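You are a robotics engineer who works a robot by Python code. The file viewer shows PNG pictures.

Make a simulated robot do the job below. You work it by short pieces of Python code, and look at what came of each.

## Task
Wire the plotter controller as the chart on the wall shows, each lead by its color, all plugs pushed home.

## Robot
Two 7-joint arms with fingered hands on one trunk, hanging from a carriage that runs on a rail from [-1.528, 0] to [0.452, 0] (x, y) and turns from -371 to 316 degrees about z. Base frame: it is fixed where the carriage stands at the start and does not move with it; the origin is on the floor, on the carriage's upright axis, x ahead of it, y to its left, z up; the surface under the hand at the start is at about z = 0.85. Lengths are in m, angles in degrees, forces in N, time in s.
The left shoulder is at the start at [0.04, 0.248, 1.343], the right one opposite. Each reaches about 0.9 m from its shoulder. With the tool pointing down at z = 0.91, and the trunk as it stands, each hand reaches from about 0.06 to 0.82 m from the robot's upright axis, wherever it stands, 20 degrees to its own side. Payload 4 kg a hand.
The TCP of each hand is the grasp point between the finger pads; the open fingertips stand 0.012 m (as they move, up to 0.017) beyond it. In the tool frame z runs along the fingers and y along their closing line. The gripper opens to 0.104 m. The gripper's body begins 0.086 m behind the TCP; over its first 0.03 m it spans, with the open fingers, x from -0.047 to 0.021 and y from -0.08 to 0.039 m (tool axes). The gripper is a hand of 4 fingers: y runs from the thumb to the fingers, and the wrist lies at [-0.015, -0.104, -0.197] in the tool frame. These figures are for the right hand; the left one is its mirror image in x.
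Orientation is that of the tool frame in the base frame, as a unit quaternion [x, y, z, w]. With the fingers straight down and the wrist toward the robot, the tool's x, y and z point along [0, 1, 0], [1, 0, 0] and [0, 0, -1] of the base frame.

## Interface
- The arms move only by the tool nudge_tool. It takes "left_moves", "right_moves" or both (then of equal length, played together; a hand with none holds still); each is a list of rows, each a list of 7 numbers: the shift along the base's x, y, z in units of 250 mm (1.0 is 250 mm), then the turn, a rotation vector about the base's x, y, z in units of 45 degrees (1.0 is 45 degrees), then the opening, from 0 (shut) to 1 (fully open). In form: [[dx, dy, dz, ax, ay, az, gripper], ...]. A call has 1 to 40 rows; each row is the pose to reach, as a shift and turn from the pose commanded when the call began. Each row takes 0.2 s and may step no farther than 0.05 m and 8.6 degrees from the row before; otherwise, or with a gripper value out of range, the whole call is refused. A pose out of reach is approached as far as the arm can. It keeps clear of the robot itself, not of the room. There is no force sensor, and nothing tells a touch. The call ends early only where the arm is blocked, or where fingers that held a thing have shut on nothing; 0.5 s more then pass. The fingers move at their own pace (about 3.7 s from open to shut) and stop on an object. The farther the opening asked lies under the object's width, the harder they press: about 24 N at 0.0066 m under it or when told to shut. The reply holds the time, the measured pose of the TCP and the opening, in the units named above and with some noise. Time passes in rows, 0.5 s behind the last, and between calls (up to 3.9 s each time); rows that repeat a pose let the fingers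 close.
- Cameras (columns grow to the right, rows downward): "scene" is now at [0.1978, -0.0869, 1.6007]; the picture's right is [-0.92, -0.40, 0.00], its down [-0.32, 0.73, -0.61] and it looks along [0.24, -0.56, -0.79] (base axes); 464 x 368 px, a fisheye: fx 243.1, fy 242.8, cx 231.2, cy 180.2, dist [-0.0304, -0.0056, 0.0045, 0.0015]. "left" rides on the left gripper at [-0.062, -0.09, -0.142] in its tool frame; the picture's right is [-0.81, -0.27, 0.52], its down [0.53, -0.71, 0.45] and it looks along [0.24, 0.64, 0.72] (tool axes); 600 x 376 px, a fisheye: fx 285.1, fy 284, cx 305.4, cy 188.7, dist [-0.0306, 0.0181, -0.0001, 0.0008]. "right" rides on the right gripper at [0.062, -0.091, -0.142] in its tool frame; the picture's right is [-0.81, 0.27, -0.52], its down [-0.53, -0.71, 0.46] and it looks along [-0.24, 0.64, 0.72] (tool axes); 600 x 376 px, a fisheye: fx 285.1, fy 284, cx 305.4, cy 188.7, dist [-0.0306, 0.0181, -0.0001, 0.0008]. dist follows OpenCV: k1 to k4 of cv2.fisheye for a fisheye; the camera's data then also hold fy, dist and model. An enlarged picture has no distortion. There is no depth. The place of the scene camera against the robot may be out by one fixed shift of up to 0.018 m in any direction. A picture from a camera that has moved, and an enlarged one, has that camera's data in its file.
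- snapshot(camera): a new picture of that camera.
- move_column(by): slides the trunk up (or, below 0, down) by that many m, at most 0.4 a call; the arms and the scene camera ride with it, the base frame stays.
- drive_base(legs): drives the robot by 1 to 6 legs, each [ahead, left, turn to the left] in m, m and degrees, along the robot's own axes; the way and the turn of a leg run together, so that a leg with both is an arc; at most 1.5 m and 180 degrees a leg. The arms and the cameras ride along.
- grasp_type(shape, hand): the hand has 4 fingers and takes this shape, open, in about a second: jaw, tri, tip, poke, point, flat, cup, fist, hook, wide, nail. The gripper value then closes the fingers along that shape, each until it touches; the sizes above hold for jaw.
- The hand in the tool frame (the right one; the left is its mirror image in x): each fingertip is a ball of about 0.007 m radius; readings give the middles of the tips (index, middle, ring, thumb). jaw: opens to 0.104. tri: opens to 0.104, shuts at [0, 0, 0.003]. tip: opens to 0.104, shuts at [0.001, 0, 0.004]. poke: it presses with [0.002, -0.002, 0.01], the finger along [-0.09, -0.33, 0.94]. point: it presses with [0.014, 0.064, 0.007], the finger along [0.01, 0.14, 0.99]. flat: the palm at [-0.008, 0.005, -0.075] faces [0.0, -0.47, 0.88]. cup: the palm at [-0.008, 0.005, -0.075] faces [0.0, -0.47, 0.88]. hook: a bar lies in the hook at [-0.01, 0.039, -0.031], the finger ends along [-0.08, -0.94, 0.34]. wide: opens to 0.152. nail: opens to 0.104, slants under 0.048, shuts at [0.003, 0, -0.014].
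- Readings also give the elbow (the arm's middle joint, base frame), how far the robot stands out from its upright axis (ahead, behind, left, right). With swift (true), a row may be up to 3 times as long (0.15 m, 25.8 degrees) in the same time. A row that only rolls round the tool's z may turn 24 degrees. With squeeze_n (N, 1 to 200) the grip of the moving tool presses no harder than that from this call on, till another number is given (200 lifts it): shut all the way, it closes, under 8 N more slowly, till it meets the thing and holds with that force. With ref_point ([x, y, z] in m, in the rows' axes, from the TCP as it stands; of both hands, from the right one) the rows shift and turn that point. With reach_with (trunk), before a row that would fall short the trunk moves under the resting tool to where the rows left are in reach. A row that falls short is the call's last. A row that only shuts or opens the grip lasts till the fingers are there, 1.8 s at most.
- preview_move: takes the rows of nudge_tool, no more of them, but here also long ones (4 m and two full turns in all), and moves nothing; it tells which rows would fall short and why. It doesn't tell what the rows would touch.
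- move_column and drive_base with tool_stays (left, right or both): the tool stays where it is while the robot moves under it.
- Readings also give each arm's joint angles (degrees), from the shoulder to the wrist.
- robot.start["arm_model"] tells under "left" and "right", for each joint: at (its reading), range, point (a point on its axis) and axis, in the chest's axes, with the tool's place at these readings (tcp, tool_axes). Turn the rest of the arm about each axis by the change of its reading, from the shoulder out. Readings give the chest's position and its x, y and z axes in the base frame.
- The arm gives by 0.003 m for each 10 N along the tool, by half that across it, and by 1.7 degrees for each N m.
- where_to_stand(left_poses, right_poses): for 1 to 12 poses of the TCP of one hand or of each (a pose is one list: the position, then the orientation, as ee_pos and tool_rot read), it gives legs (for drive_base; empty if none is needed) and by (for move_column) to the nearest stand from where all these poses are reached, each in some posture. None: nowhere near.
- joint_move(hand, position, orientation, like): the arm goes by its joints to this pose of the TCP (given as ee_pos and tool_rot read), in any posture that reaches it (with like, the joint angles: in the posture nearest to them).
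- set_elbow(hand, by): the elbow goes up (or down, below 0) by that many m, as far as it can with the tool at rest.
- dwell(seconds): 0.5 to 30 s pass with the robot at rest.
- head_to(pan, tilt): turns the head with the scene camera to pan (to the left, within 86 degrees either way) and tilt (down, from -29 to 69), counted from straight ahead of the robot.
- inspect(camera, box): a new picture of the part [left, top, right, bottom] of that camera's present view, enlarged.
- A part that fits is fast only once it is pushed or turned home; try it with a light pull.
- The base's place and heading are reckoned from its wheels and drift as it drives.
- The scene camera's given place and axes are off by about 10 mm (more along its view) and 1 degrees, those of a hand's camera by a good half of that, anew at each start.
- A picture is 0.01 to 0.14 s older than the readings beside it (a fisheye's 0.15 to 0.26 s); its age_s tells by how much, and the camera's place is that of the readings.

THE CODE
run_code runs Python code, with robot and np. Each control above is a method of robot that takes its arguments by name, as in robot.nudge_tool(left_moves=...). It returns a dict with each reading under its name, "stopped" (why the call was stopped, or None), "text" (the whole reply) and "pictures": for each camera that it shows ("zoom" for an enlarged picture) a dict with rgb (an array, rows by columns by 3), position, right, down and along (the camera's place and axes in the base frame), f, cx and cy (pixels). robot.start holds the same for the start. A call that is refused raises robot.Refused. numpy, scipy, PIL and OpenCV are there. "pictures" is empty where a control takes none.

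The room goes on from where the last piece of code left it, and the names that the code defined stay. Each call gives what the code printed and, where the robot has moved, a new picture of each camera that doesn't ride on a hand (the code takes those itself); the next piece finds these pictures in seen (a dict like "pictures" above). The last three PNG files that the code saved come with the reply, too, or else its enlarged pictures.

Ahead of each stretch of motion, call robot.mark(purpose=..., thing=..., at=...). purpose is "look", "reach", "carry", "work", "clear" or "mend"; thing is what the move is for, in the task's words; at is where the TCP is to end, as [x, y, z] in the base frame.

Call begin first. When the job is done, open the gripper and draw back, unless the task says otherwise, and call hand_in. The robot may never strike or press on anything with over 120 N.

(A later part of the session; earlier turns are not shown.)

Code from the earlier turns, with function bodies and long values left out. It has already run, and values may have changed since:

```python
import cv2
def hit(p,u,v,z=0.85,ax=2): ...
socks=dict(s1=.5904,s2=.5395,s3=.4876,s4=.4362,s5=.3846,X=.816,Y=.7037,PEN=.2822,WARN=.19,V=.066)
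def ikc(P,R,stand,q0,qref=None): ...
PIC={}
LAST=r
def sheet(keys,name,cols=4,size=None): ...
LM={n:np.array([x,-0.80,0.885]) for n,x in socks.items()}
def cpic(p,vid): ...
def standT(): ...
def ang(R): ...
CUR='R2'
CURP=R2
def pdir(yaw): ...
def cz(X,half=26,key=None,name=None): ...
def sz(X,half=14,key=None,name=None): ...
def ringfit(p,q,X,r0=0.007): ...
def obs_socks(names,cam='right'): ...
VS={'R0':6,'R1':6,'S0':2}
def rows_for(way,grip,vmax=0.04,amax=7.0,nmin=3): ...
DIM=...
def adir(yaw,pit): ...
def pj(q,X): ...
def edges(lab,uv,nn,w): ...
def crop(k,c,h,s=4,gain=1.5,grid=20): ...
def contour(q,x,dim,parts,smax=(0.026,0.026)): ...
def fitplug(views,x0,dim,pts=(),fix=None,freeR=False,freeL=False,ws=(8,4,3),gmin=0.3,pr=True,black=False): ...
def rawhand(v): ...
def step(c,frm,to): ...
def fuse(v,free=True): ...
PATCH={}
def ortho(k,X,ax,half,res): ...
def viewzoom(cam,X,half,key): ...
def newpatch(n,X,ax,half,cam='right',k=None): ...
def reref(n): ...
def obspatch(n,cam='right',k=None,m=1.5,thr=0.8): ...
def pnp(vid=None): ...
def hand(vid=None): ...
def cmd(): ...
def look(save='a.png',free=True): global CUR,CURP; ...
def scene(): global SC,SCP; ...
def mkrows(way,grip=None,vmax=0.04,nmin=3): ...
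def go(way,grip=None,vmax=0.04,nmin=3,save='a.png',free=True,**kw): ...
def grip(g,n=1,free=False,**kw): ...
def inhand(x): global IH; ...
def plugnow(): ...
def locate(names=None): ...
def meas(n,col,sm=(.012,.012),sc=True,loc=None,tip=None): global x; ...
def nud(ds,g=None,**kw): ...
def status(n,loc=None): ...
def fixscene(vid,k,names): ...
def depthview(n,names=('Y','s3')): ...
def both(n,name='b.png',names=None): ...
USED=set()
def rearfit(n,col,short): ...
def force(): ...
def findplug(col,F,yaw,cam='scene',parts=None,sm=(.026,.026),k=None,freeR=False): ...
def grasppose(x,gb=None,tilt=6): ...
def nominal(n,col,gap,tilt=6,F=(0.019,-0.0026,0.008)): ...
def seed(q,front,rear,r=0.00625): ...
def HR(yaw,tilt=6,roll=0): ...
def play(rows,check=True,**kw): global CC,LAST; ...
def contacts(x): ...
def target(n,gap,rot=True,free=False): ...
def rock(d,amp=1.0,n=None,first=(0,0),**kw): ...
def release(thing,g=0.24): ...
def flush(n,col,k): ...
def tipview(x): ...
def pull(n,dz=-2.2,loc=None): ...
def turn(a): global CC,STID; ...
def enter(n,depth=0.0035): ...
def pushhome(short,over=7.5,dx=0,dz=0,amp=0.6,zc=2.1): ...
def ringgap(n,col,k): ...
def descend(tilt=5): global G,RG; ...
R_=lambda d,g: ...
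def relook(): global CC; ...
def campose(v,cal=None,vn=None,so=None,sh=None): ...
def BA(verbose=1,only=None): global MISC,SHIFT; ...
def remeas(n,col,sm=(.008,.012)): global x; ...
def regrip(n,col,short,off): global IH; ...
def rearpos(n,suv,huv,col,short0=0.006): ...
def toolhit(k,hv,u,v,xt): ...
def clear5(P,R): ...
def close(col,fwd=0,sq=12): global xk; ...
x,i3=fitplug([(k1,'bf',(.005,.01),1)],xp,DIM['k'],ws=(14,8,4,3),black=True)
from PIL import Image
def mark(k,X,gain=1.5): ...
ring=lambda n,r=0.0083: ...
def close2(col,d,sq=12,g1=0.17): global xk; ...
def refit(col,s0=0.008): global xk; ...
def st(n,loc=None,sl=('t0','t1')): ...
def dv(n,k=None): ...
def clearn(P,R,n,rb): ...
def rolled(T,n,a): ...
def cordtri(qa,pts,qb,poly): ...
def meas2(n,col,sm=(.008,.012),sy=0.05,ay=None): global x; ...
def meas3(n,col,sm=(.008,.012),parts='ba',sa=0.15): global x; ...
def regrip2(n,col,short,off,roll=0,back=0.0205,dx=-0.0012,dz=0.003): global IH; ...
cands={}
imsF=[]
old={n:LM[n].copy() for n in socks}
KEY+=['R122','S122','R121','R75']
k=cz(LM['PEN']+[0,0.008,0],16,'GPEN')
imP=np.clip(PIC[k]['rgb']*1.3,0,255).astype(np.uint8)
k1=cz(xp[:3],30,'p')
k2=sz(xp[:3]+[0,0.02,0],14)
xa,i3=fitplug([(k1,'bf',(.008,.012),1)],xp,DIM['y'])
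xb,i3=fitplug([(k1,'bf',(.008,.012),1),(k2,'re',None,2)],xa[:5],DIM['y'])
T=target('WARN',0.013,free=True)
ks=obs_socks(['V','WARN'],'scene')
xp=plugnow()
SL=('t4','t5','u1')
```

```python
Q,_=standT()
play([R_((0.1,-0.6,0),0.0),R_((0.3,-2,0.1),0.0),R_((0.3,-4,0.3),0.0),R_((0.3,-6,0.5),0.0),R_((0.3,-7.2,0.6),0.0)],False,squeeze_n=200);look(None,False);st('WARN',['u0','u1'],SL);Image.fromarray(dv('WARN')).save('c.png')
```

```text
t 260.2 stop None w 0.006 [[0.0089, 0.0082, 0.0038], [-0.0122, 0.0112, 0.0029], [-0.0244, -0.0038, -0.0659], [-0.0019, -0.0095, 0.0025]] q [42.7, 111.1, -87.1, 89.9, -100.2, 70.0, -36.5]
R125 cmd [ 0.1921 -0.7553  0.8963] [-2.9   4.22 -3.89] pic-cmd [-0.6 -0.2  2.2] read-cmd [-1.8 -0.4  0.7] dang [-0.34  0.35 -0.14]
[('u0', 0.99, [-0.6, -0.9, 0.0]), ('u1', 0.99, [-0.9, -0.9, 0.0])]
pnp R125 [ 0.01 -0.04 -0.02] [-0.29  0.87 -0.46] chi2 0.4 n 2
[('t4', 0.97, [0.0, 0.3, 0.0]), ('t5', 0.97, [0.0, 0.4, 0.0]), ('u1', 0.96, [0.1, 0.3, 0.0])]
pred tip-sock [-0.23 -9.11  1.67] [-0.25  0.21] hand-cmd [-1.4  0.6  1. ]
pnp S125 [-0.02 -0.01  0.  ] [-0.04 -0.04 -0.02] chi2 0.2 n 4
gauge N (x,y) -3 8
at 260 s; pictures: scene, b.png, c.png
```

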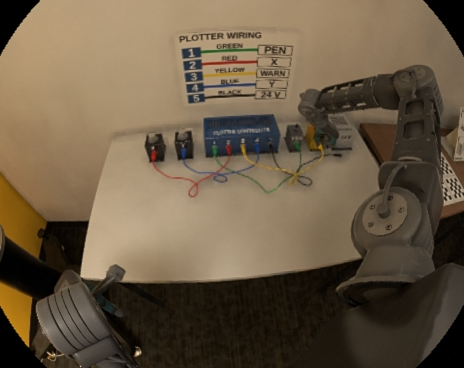

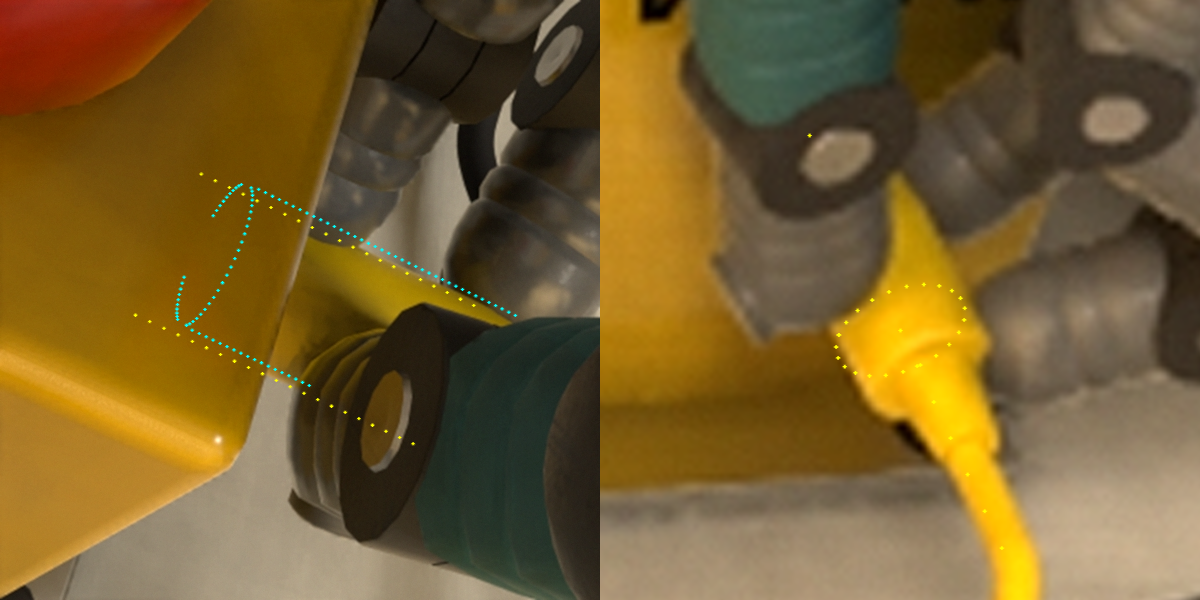

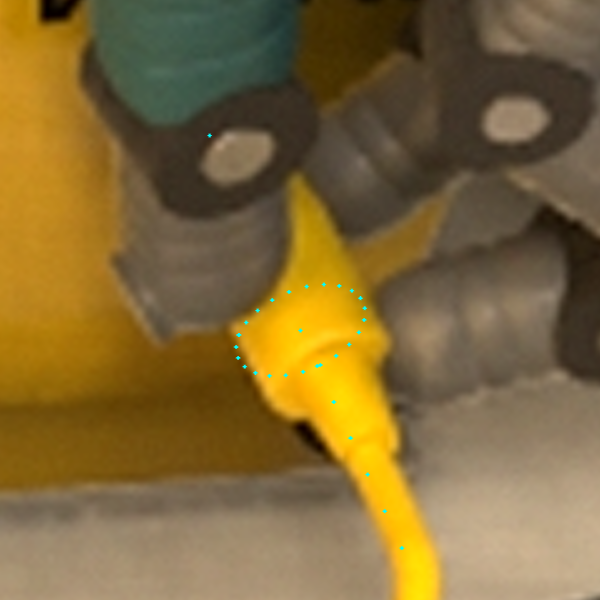

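```python
play([R_((0,1,-0.3),0.0),R_((0,1,-0.3),0.17)],False)
regrip2('WARN','y',0.0058,[-0.0015,-0.0006,0.0003],0,back=0.0205,dx=-0.0002,dz=0.0033);st('WARN',['u0','u1'],SL);Image.fromarray(dv('WARN')).save('c.png')
```

```text
t 261.6 stop None w 0.0198 [[0.0087, 0.0161, 0.004], [-0.0089, 0.016, 0.0026], [-0.0246, -0.0066, -0.0561], [0.0003, -0.0169, 0.0038]] q [42.6, 111.0, -87.2, 90.0, -100.3, 69.8, -36.3]
t 264.3 stop None w 0.0067 [[0.0086, 0.0103, 0.004], [-0.009, 0.0107, 0.004], [-0.0256, -0.0063, -0.0607], [0.0005, -0.0101, 0.002]] q [41.0, 110.2, -86.4, 92.3, -104.3, 72.5, -30.8]
R126 cmd [ 0.1932 -0.7474  0.8932] [-3.  6. -0.] pic-cmd [-0.6 -0.7  0.9] read-cmd [-2.7  0.4  0.5] dang [-0.32  0.12 -0.04]
[None, None, None, None, None, None, ('u0', 0.98, [-1.9, -0.4, 0.0]), ('u1', 0.97, [-2.3, -0.4, 0.0])]
pnp R126 [ 0.01 -0.04  0.01] [ 0.28  0.48 -0.84] chi2 0.3 n 2
index s,lat,up [-13.1 -10.8  -0.2] | middle s,lat,up [-30.5 -10.1  -2.1] | thumb s,lat,up [-20.1  10.1   0.9] | 
[('u0', 0.99, [0.0, -0.0, -0.0]), ('u1', 1.0, [-0.0, 0.0, 0.0])]
pnp R126 [ 0.01 -0.04  0.  ] [ 0.2   0.46 -0.86] chi2 0.3 n 2
[('t4', 0.97, [-0.1, -0.3, 0.0]), ('t5', 0.97, [-0.2, -0.3, 0.0]), ('u1', 0.97, [-0.2, -0.3, 0.0])]
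pred tip-sock [-0.07 -7.86 -0.03] [-0.01  0.  ] hand-cmd [-1.3  0.3 -0.2]
pnp S126 [ 0.01 -0.01  0.  ] [ 0.01  0.01 -0.01] chi2 0.0 n 4
gauge N (x,y) 0 0
at 264 s; pictures: scene, b.png, c.png
```

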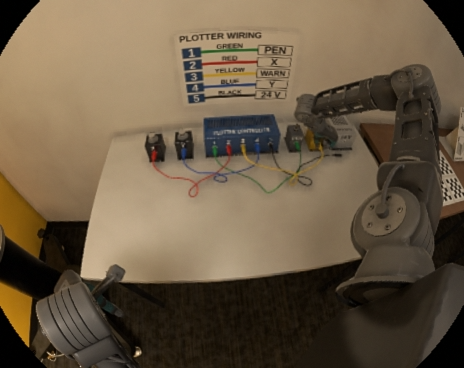

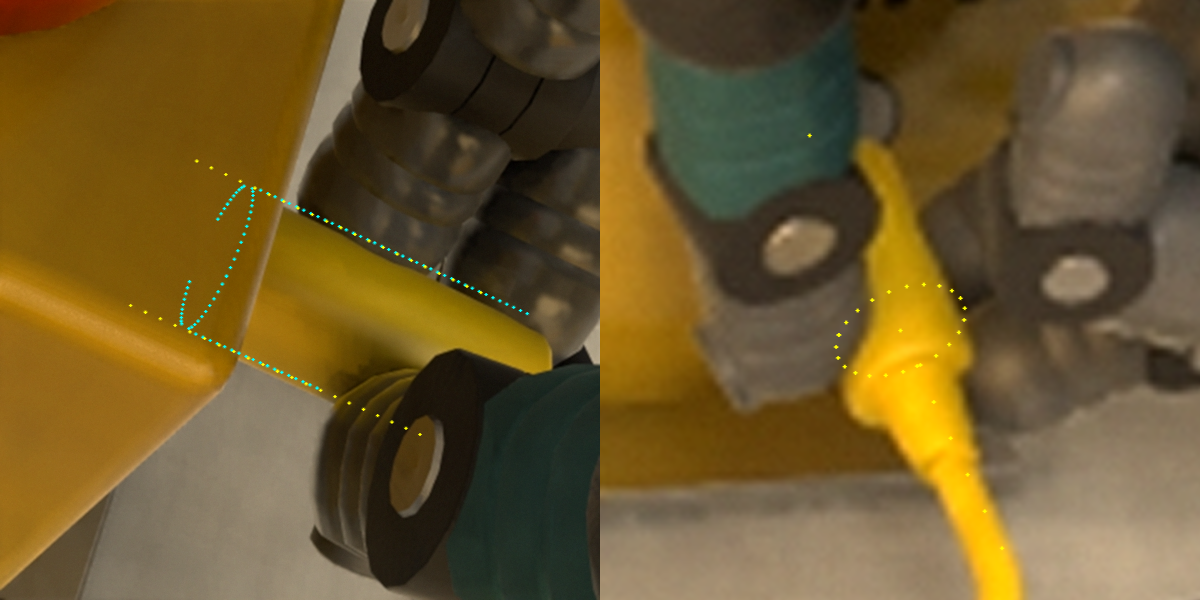

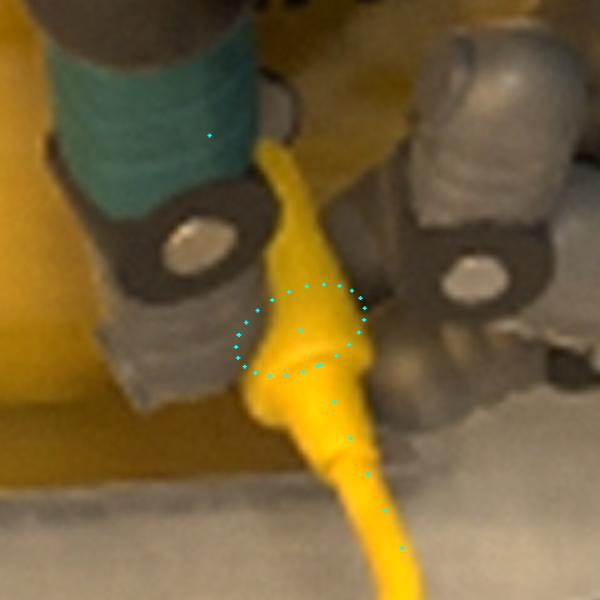

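```python
rearpos('WARN',(310,382),[(300,214),(520,324)],'y',0.0058)
robot.mark(purpose='work',thing='push yellow plug home in WARN socket',at=(cmd()[0]+[0,-0.007,0]).tolist())
rock((0,-11.5,2.2),amp=0.6,n=7,first=(-0.2,1.2),squeeze_n=200);st('WARN',['u0','u1'],SL);Image.fromarray(dv('WARN')).save('c.png')
```

```text
rear dx,short,dz mm [ 0.49  5.81 -1.4 ] [ 0.1 -0.  -0.1 -0.2  0. ]
t 265.9 stop None w 0.007 [[0.0095, 0.0098, 0.0023], [-0.0114, 0.0109, 0.0025], [-0.0251, -0.0037, -0.0664], [-0.0009, -0.0102, 0.0022]] q [40.9, 109.4, -85.6, 90.4, -103.5, 73.3, -32.7]
R127 cmd [ 0.193  -0.7589  0.8966] [-3.  6. -0.] pic-cmd [-1.3  8.8 -1.5] read-cmd [-2.5  8.5 -4. ] dang [-0.25 -0.77  0.1 ]
[('u0', 0.97, [0.2, -0.1, -0.0]), ('u1', 0.99, [0.6, -0.0, -0.0])]
pnp R127 [0.01 0.05 0.09] [0.95 0.35 0.48] chi2 1.1 n 2
[('t4', 0.97, [-0.3, 0.5, 0.0]), ('t5', 0.97, [-0.3, 0.6, 0.0]), ('u1', 0.96, [-0.2, 0.5, 0.0])]
pred tip-sock [ -0.03 -10.75   0.86] [ 0.14 -0.89] hand-cmd [-1.2  8.9 -2.1]
pnp S127 [-0.02 -0.02  0.02] [ 0.01 -0.03  0.  ] chi2 0.1 n 4
gauge N (x,y) -3 37
at 266 s; pictures: scene, b.png, c.png
```

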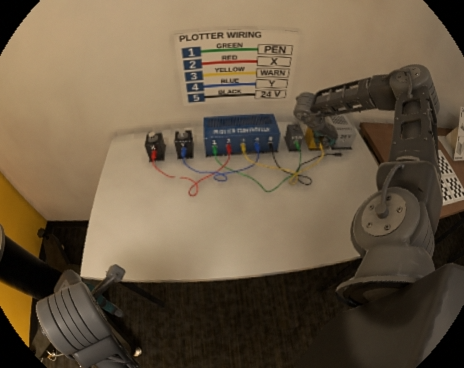

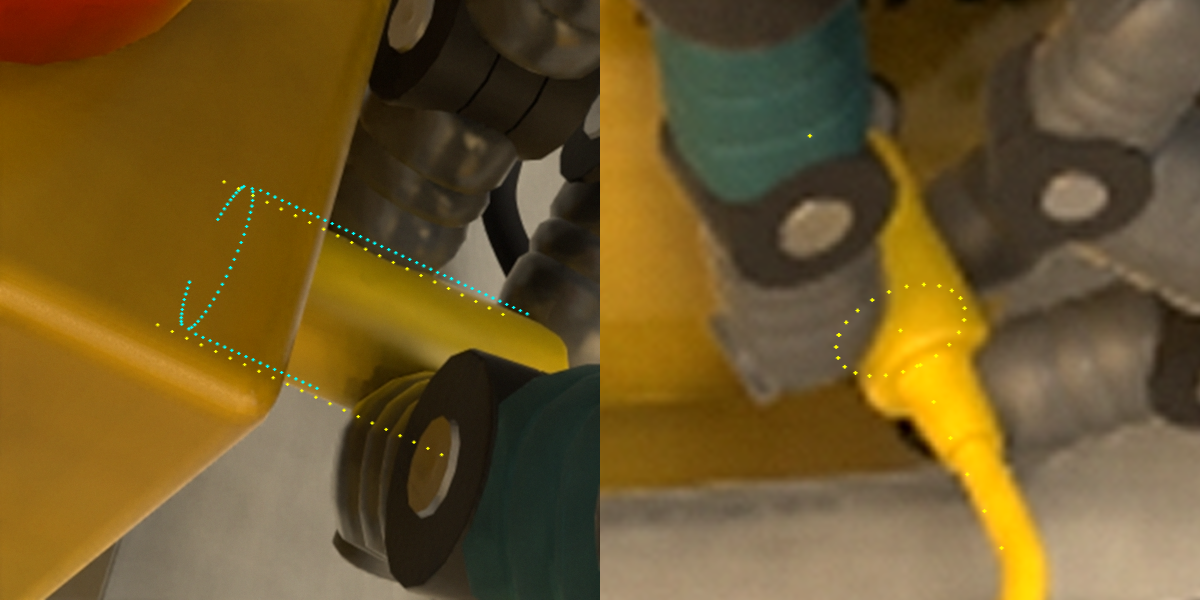

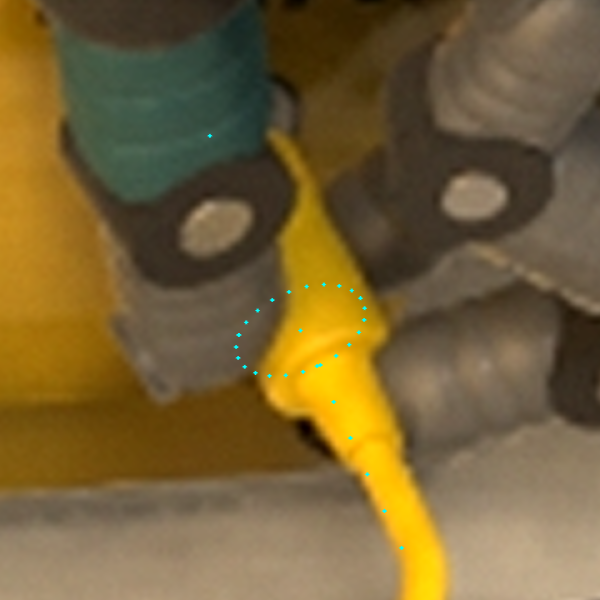

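```python
rearpos('WARN',(325,367),[(330,233),(520,316)],'y',0.0052)
rock((0,-2.0,0.4),amp=0.9,n=4,first=(1.2,0.3));st('WARN',['u0','u1'],SL);Image.fromarray(dv('WARN')).save('c.png')
```

```text
rear dx,short,dz mm [-0.78  5.21 -0.09] [-0.2  0.1  0.6  0.1  0. ]
t 266.9 stop None w 0.0055 [[0.008, 0.0088, 0.0045], [-0.0055, 0.0105, 0.0035], [-0.0251, -0.0037, -0.0664], [-0.0023, -0.011, 0.0024]] q [40.8, 108.9, -85.1, 89.4, -103.5, 73.7, -32.9]
R128 cmd [ 0.1942 -0.7609  0.8973] [-3.  6. -0.] pic-cmd [-1.8  3.2 -1.2] read-cmd [-2.2  2.9 -2.1] dang [-0.5  -0.33  0.24]
[('u0', 0.98, [0.7, -1.6, -0.0]), ('u1', 0.98, [0.4, -1.8, -0.0])]
pnp R128 [ 0.02 -0.04 -0.2 ] [-1.42  1.   -0.27] chi2 3.1 n 2
[('t4', 0.97, [-0.2, 0.0, 0.0]), ('t5', 0.97, [-0.2, 0.1, 0.0]), ('u1', 0.96, [-0.3, 0.1, 0.0])]
pred tip-sock [ -1.11 -17.24   2.04] [-0.42 -0.47] hand-cmd [-3.1  4.4 -1.9]
pnp S128 [-0.   -0.01  0.02] [-0.01 -0.03 -0.03] chi2 0.1 n 4
gauge N (x,y) -7 20
at 267 s; pictures: scene, b.png, c.png
```

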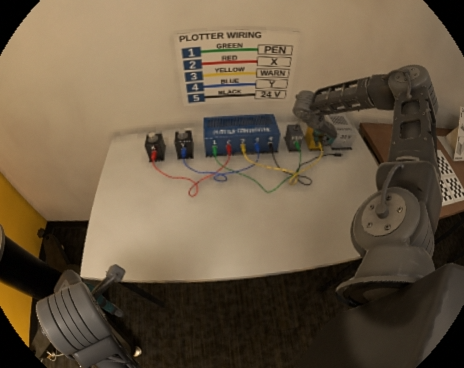

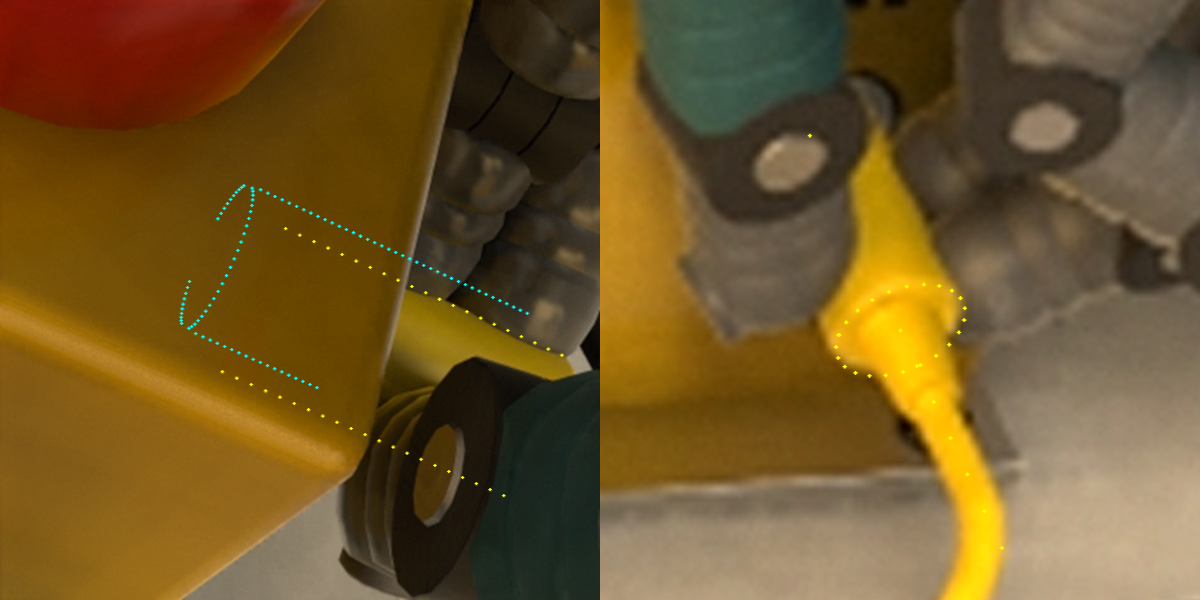

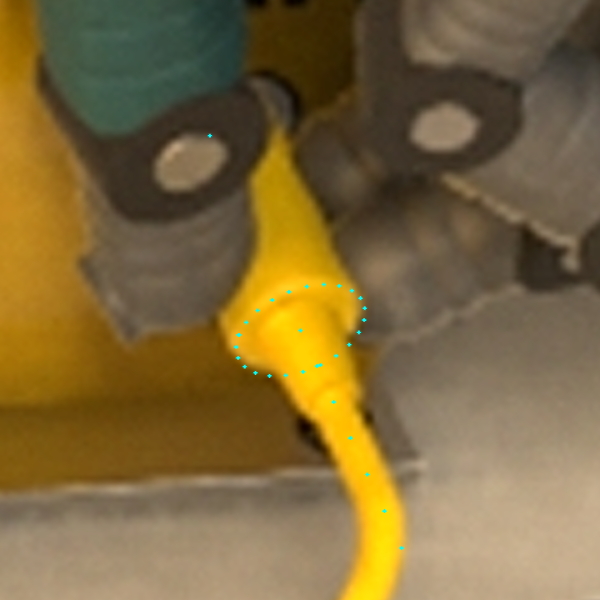

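```python
imA=dv('WARN');rock((0,-3.0,0.4),amp=0.5,n=3,first=(-0.7,-0.6));st('WARN',['u0','u1'],SL);sheet([imA,dv('WARN')],'c.png',2)
```

```text
t 267.7 stop None w 0.0061 [[0.0083, 0.0095, 0.0029], [-0.0089, 0.0099, 0.0034], [-0.0251, -0.0037, -0.0664], [-0.005, -0.0108, 0.0019]] q [40.7, 108.8, -85.0, 89.1, -103.6, 73.5, -33.1]
R129 cmd [ 0.1935 -0.7639  0.8971] [-3.  6. -0.] pic-cmd [-1.6  3.4 -0.7] read-cmd [-1.5  4.3 -1.9] dang [-0.21 -0.23  0.15]
[('u0', 0.97, [0.7, -1.4, -0.0]), ('u1', 0.98, [1.2, -1.4, -0.0])]
pnp R129 [0.02 0.06 0.  ] [0.79 1.19 0.7 ] chi2 0.9 n 2
[('t4', 0.97, [-0.1, 0.8, 0.0]), ('t5', 0.97, [-0.1, 0.8, 0.0]), ('u1', 0.96, [0.1, 0.9, 0.0])]
pred tip-sock [  0.68 -19.59   3.34] [ 0.08 -0.38] hand-cmd [-0.9  5.1 -0.5]
pnp S129 [-0.03 -0.    0.02] [-0.03 -0.06 -0.01] chi2 0.3 n 4
gauge N (x,y) -7 27
at 268 s; pictures: scene, b.png, c.png
```

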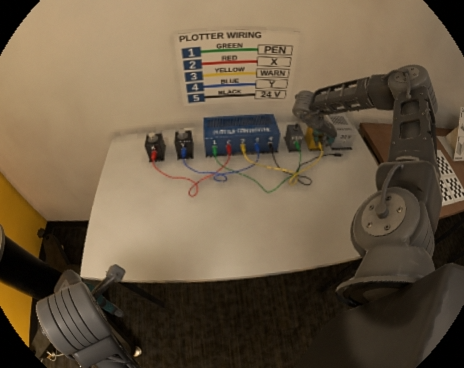

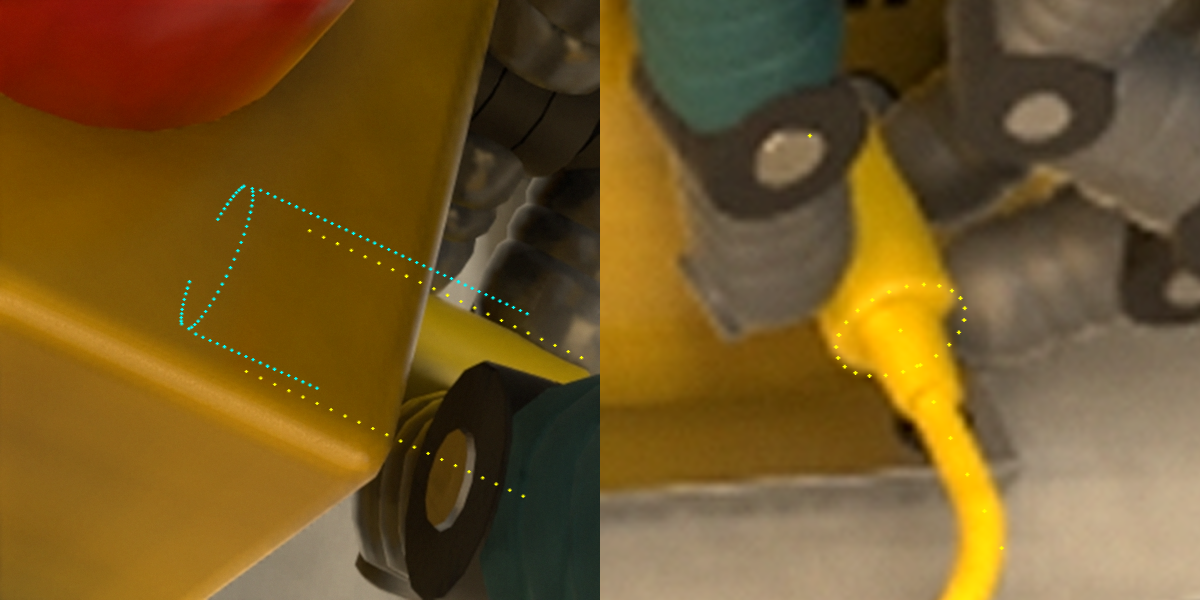

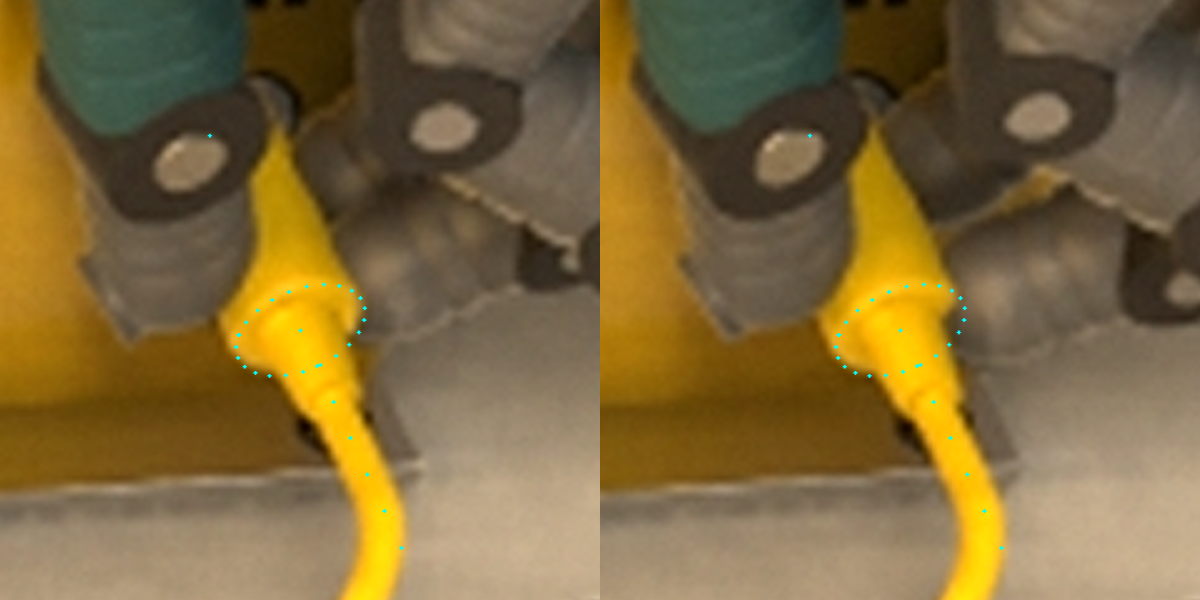

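```python
robot.mark(purpose='work',thing='light pull on yellow plug in WARN socket',at=(cmd()[0]+[-0.0005,0.009,-0.0025]).tolist())
imA=dv('WARN');nud([(-0.2,3.8,-1.0),(-0.4,7,-2.0),(-0.5,9,-2.5)]);st('WARN',['u0','u1'],SL)
xbk,i2=findplug('k',[0.0937,-0.7284],-100.8);sheet([imA,dv('WARN'),i2],'c.png',3)
k=sz(np.array([0.2,-0.66,0.86]),40,'w');Image.fromarray(PIC[k]['rgb']).resize((928,928),Image.LANCZOS).save('a.png')
```

```text
t 268.5 stop None w 0.006 [[0.0083, 0.0095, 0.0029], [-0.0089, 0.0099, 0.0034], [-0.0251, -0.0037, -0.0664], [-0.0018, -0.0109, 0.0027]] q [40.4, 109.6, -85.5, 90.7, -104.1, 72.4, -31.8]
R130 cmd [ 0.193  -0.7549  0.8946] [-3.  6. -0.] pic-cmd [-1.6 -2.1  2.6] read-cmd [-2.3 -2.7  1.6] dang [ 0.01  0.46 -0.04]
[('u0', 0.98, [-2.2, -0.3, 0.0]), ('u1', 0.96, [-2.7, -0.4, 0.0])]
pnp R130 [ 0.   -0.04 -0.09] [ 0.36  0.12 -0.99] chi2 0.8 n 2
[('t4', 0.97, [0.1, -0.6, -0.0]), ('t5', 0.97, [0.1, -0.6, -0.0]), ('u1', 0.96, [0.1, -0.5, -0.0])]
pred tip-sock [ -0.21 -17.86   2.85] [0.24 0.34] hand-cmd [-1.4 -2.2  1.1]
pnp S130 [ 0.02  0.01 -0.01] [-0.02  0.02 -0.02] chi2 0.1 n 4
gauge N (x,y) -2 -7
F [ 0.0943 -0.7297  0.8564] yaw,pitch [-95.69  -0.  ] R,L [6.237 8.907] tip [ 0.0855 -0.7288  0.8564] sd [0.12 0.16 0.02] [0.48 0.05] cost 7.1
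at 269 s; pictures: scene, b.png, c.png, a.png
```

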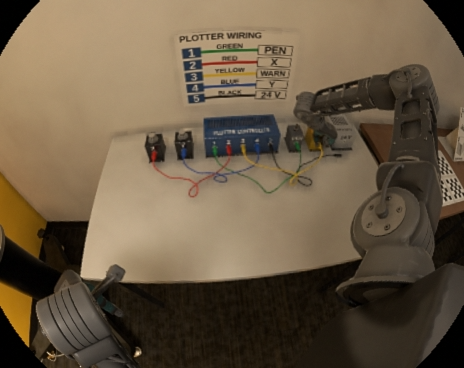

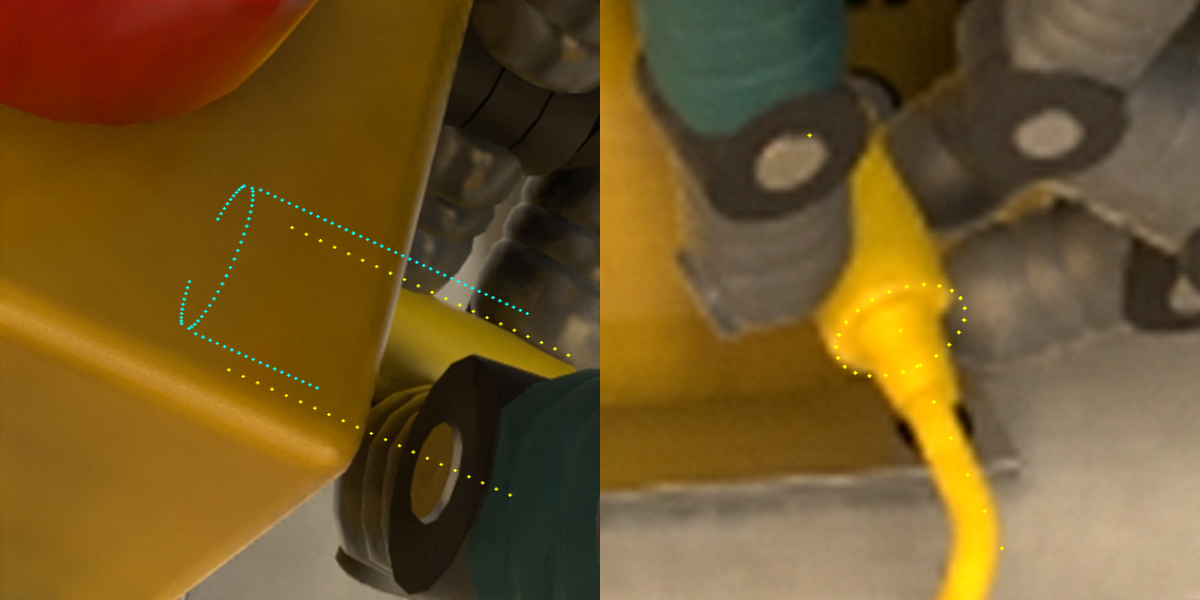

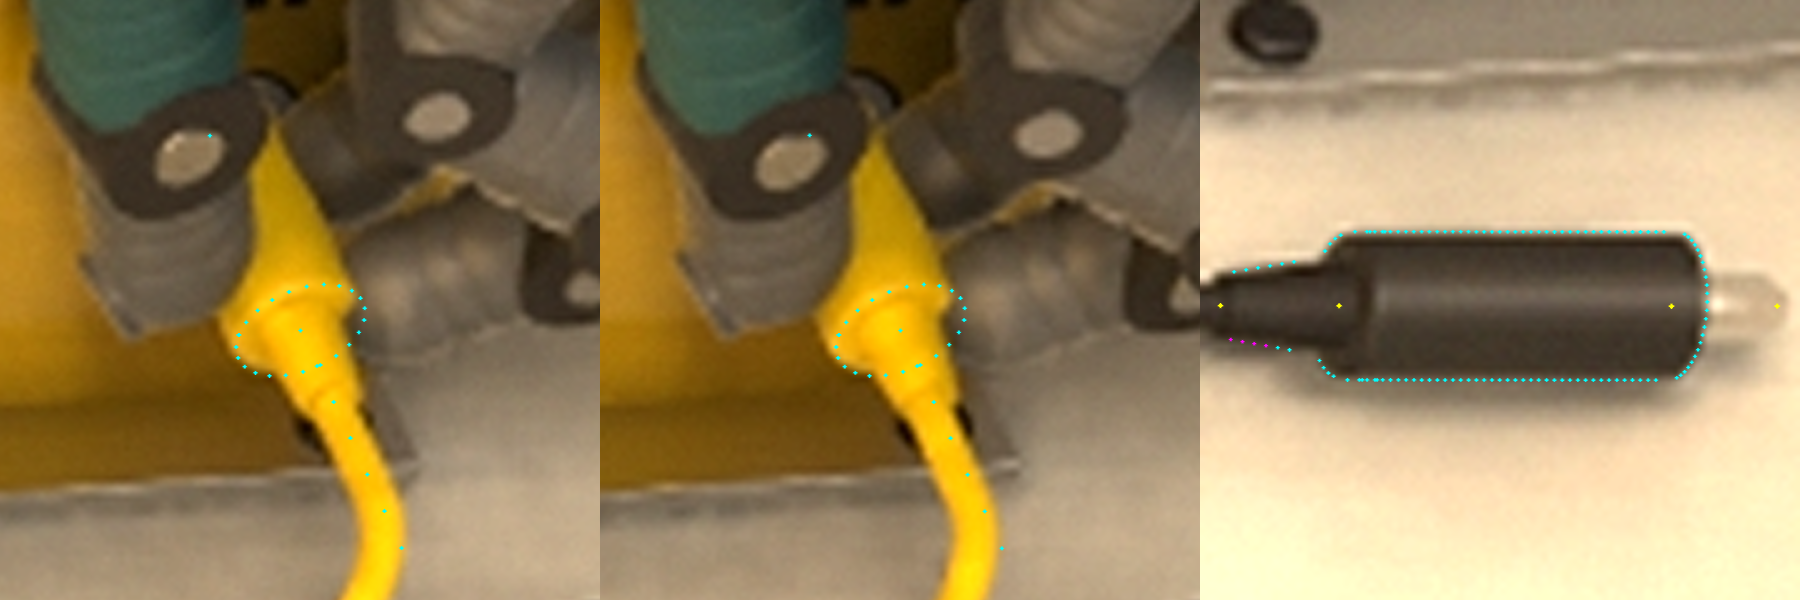

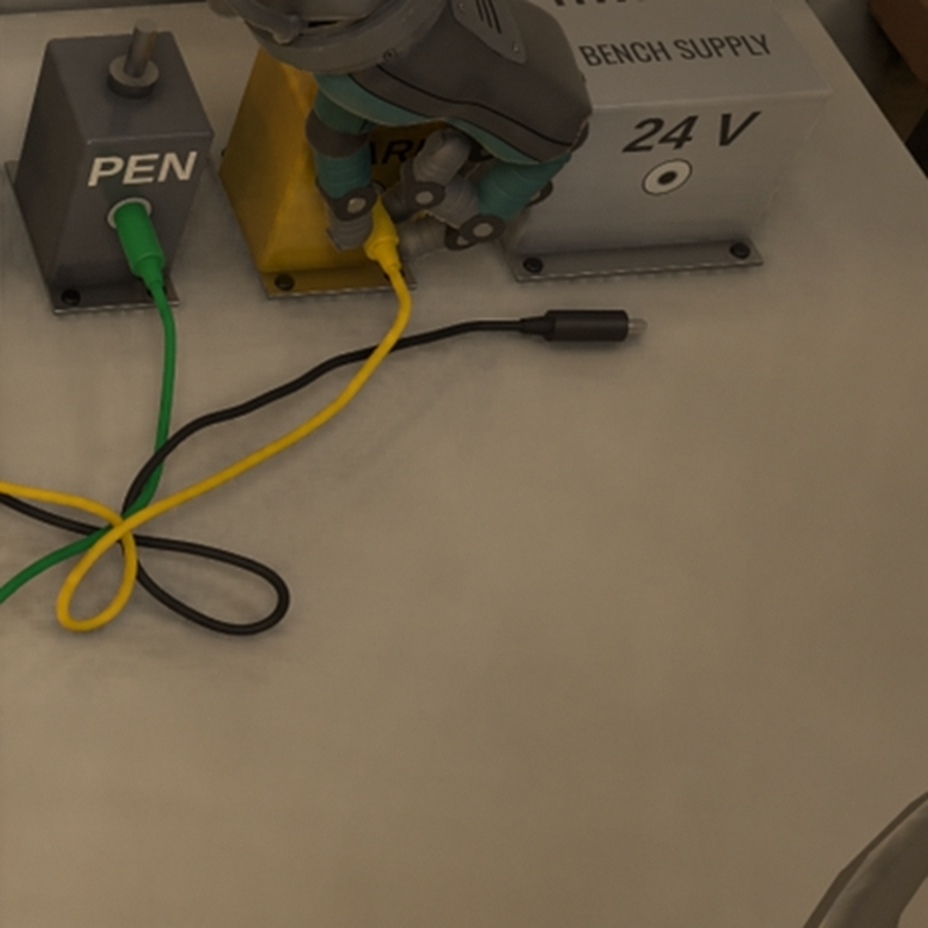

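```python
USED.add('WARN')
for uv in [(328,235),(316,190),(311,160),(305,132),(315,100),(322,78),(300,55),(285,30),(355,203),(335,135),(366,135)]:
    print(uv,[np.round(toolhit('S130_w',CUR,uv[0]/2,uv[1]/2,xt),4) for xt in(0,0.008)])
q=cpic(PIC['S130_w'],'S130')
print('supply top corner',hit(q,829/2,93/2,-0.774,1),'flange',hit(q,518/2,281/2,0.851),hit(q,762/2,264/2,0.851),'WARN flange',hit(q,416/2,288/2,0.851))
q=cpic(PIC['S84_w'],'S84');print('supply top corner +x',hit(q,541/2,50/2,-0.774,1),'foot',hit(q,438/2,275/2,-0.774,1),'WARN top',hit(q,368/2,64/2,-0.7745,1),hit(q,139/2,76/2,-0.7745,1))
print({k:v.round(3) for k,v in LM.items()})
for yw in(-45,-60,-80,-96):
    for P in([0.11,-0.731,0.861],[0.11,-0.695,0.861]):
        q_,e,el=ikc(np.array(P),HR(yw,5),(0.4445,-29,1.254),np.array(LAST['right_joint angles']));print(yw,P,q_.round(),round(e*1000,1))
```

```text
(328, 235) [array([ 0.    , -0.0168,  0.0092]), array([ 0.008 , -0.0119,  0.0191])]
(316, 190) [array([ 0.    , -0.0296, -0.0173]), array([ 0.008 , -0.0248, -0.0077])]
(311, 160) [array([ 0.    , -0.0366, -0.0341]), array([ 0.008 , -0.032 , -0.0248])]
(305, 132) [array([ 0.    , -0.0435, -0.0493]), array([ 0.008 , -0.0389, -0.0402])]
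(315, 100) [array([ 0.    , -0.045 , -0.0658]), array([ 0.008 , -0.0405, -0.057 ])]
(322, 78) [array([ 0.    , -0.046 , -0.0769]), array([ 0.008 , -0.0414, -0.0682])]
(300, 55) [array([ 0.    , -0.0572, -0.0886]), array([ 0.008 , -0.0528, -0.08  ])]
(285, 30) [array([ 0.    , -0.066 , -0.1008]), array([ 0.008 , -0.0618, -0.0925])]
(355, 203) [array([ 0.    , -0.0125, -0.0091]), array([ 0.008 , -0.0074,  0.0005])]
(335, 135) [array([ 0.    , -0.032 , -0.0472]), array([ 0.008 , -0.0273, -0.0381])]
(366, 135) [array([ 0.    , -0.0207, -0.0467]), array([ 0.008 , -0.0158, -0.0376])]
supply top corner [ 0.0243 -0.774   0.9274] flange [ 0.1207 -0.7613  0.851 ] [ 0.0216 -0.761   0.851 ] WARN flange [ 0.1619 -0.7615  0.851 ]
supply top corner +x [ 0.1213 -0.774   0.9287] foot [ 0.1195 -0.774   0.852 ] WARN top [ 0.1639 -0.7745  0.9274] [ 0.2213 -0.7745  0.9283]
{'s1': array([ 0.582, -0.775,  0.89 ]), 's2': array([ 0.532, -0.775,  0.89 ]), 's3': array([ 0.482, -0.775,  0.89 ]), 's4': array([ 0.432, -0.775,  0.89 ]), 's5': array([ 0.382, -0.775,  0.89 ]), 'X': array([ 0.803, -0.776,  0.89 ]), 'Y': array([ 0.693, -0.776,  0.89 ]), 'PEN': array([ 0.282, -0.775,  0.89 ]), 'WARN': array([ 0.192, -0.774,  0.89 ]), 'V': array([ 0.072, -0.774,  0.89 ]), 'g1t': array([ 0.699, -0.645,  0.856]), 'g2t': array([ 0.623, -0.669,  0.856]), 'k1t': array([ 0.509, -0.704,  0.856]), 'y1t': array([ 0.858, -0.657,  0.856]), 'y2t': array([ 0.795, -0.607,  0.856]), 't0': array([ 0.577, -0.799,  0.936]), 't1': array([ 0.542, -0.799,  0.936]), 't2': array([ 0.503, -0.799,  0.935]), 't3': array([ 0.464, -0.799,  0.935]), 't4': array([ 0.424, -0.799,  0.935]), 't5': array([ 0.395, -0.799,  0.935]), 'v0': array([ 0.59 , -0.826,  0.934]), 'v1': array([ 0.375, -0.826,  0.934]), 'u0': array([ 0.094, -0.802,  0.928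]), 'u1': array([ 0.054, -0.802,  0.928])}
-45 [0.11, -0.731, 0.861] [ -4. 103. -65.  66. -61.  71. -25.] 0.0
-45 [0.11, -0.695, 0.861] [ -3. 108. -70.  77. -59.  65. -21.] 0.0
-60 [0.11, -0.731, 0.861] [ -5.  98. -62.  56. -54.  79. -20.] 0.0
-60 [0.11, -0.695, 0.861] [ -5. 105. -69.  69. -50.  72. -17.] 0.0
-80 [0.11, -0.731, 0.861] [  1.  91. -63.  41. -49.  91. -11.] 0.1
-80 [0.11, -0.695, 0.861] [ -6. 100. -68.  57. -38.  80. -10.] 0.0
-96 [0.11, -0.731, 0.861] [ 13.  84. -73.  26. -43.  99.  -4.] 0.4
-96 [0.11, -0.695, 0.861] [ -5.  97. -70.  49. -28.  86.  -3.] 0.1
at 269 s; pictures: none, as the robot has not moved
```

```python
c=release('yellow plug in WARN socket',0.2)
RS=HR(-50,5);TH=np.array([0,-0.0265,0.0027]);OFF=np.array([-0.0005,-0.001,0.0003])
PS=np.array([0.126,-0.7495,0])-RS@TH;PS[2]=0.8632;PS-=OFF;print(PS)
robot.mark(purpose='mend',thing='dropped black plug: nudge it clear of the supply',at=(PS+[-0.003,0.026,0]).tolist())
go([(c[0]+[0,0.008,0.024],c[1]),(np.array([0.16,-0.722,0.93]),HR(-24,5)),(PS+[0.002,0.003,0.045],RS),(PS+[0,0,0.02],RS)],grip=lambda i,n:min(0.38,0.2+0.04*max(0,i-1)),vmax=0.03,save=None)
VS[CUR]=np.array([1.5,1.5,1.5,4,4,4]);locate(['u0','u1']);print('hand-cmd',((hand()[0]-cmd()[0])*1000).round(1));contacts(xbk);force()
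print([obspatch(m,'scene') for m in('t0','t2','t4','t5')]);VS[SC]=1;pnp(SC)
k=sz(np.array([0.13,-0.73,0.88]),24,'w');k2=sz(LM['WARN'],12,'GW')
sheet([cv2.resize(PIC[k]['rgb'],(700,700),interpolation=cv2.INTER_CUBIC),CURP['rgb'],crop(k2,(232,245),50,6,1.0)],'b.png',3)
```

```text
t 269.6 stop None w 0.022 [[0.008, 0.0177, 0.0044], [-0.0086, 0.0185, 0.0033], [-0.0249, -0.0071, -0.0568], [-0.0013, -0.0187, 0.003]] q [40.4, 109.5, -85.5, 90.7, -104.0, 72.5, -31.8]
[ 0.1096 -0.728   0.8629]
t 272.2 stop None w 0.0391 [[0.008, 0.0265, 0.0034], [-0.0086, 0.0274, 0.0045], [-0.0249, -0.0064, -0.0563], [-0.0007, -0.0273, 0.0032]] q [42.2, 103.5, -94.4, 66.3, -74.4, 82.3, -19.5]
R131 cmd [ 0.1096 -0.728   0.8829] [-50.   5.  -0.] pic-cmd [ 1.3 -1.4 -0.6] read-cmd [-0.8 -1.1 -0.6] dang [ 0.11  0.14 -0.12]
[('u0', 0.98, [1.7, -0.8, -0.0]), ('u1', 0.98, [2.1, -0.8, -0.0])]
pnp R131 [0.01 0.02 0.02] [-1.35  0.49  0.93] chi2 0.8 n 2
hand-cmd [-1.3 -0.1  0.6]
index s,lat,up [ 11.  -15.4  24.4] | middle s,lat,up [  0.2 -27.8  21.9] | thumb s,lat,up [-33.6  15.9  23.9] | 
gauge N (x,y) 0 0
[('t0', 0.97, [-0.2, -0.2, 0.0]), ('t2', 0.96, [-0.3, -0.3, 0.0]), ('t4', 0.97, [-0.3, -0.2, 0.0]), ('t5', 0.97, [-0.3, -0.2, 0.0])]
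pnp S131 [ 0.01 -0.01  0.01] [ 0.02  0.   -0.01] chi2 0.0 n 4
at 272 s; pictures: scene
```

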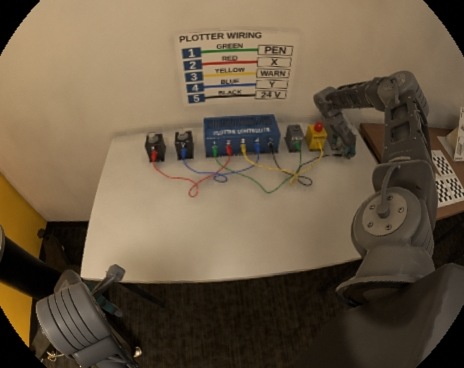

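```python
sheet([cv2.resize(PIC[k]['rgb'],(600,600),interpolation=cv2.INTER_CUBIC),CURP['rgb'],crop(k2,(232,245),50,6,1.0)],'b.png',3)
```

```text
at 272 s; pictures: b.png
```

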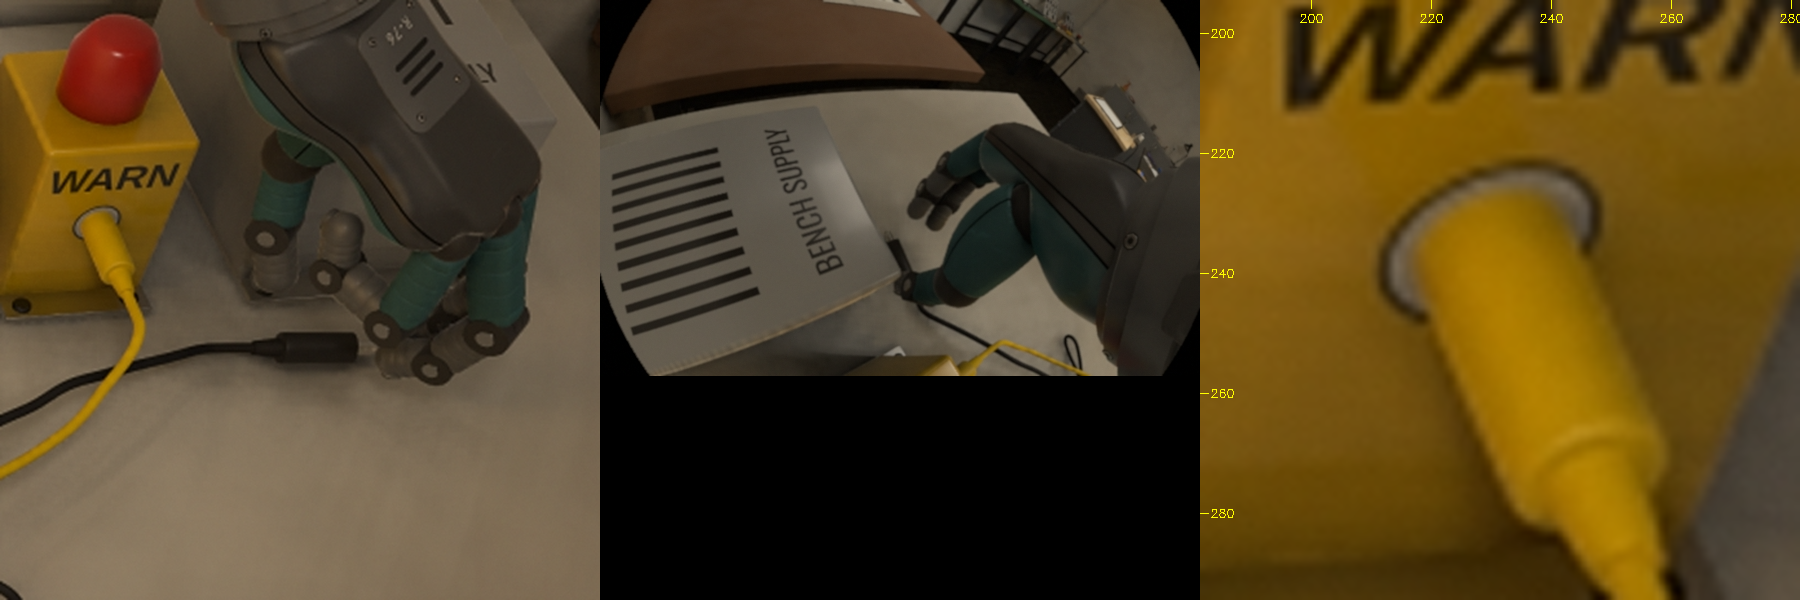

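```python
c=cmd();P0=c[0].copy();P0[2]=0.8623
go([(P0+[0,0,0.003],RS),(P0+[-0.0005,0.005,0],RS),(P0+[-0.004,0.028,0],HR(-56,5))],vmax=0.008,free=False,save=None)
VS[CUR]=np.array([1.5,1.5,1.5,4,4,4]);locate(['u0','u1']);print('hand-cmd',((hand()[0]-cmd()[0])*1000).round(1));force()
print([obspatch(m,'scene') for m in('t0','t2','t4','t5')]);VS[SC]=1;pnp(SC)
k=sz(np.array([0.115,-0.71,0.86]),16,'w');k2=cz(hand()[0],60,'w')
sheet([cv2.resize(PIC[k]['rgb'],(600,600),interpolation=cv2.INTER_CUBIC),np.clip(PIC[k2]['rgb']*1.5,0,255).astype(np.uint8)],'b.png',2)
```

```text
t 274.5 stop None w 0.0396 [[0.008, 0.0265, 0.0034], [-0.0091, 0.0262, 0.0022], [-0.0249, -0.0064, -0.0563], [-0.0007, -0.0273, 0.0032]] q [40.7, 104.0, -97.9, 69.0, -68.9, 79.0, -14.1]
R132 cmd [ 0.1056 -0.7     0.8623] [-56.   5.  -0.] pic-cmd [-0.  -2.5  0.3] read-cmd [-2.3 -2.2  1.3] dang [-0.3   0.42 -0.22]
[('u0', 0.97, [-1.0, -1.6, 0.0]), ('u1', 0.97, [-1.5, -1.2, 0.0])]
pnp R132 [ 0.02 -0.04  0.25] [ 0.85  1.58 -0.84] chi2 5.2 n 2
hand-cmd [-0.7 -0.7  0. ]
gauge N (x,y) 0 -5
[('t0', 0.97, [0.0, -0.2, -0.0]), ('t2', 0.96, [-0.0, -0.3, 0.0]), ('t4', 0.97, [-0.0, -0.2, 0.0]), ('t5', 0.97, [-0.0, -0.2, 0.0])]
pnp S132 [0.01 0.   0.  ] [-0.    0.   -0.01] chi2 0.0 n 4
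at 275 s; pictures: scene, b.png
```

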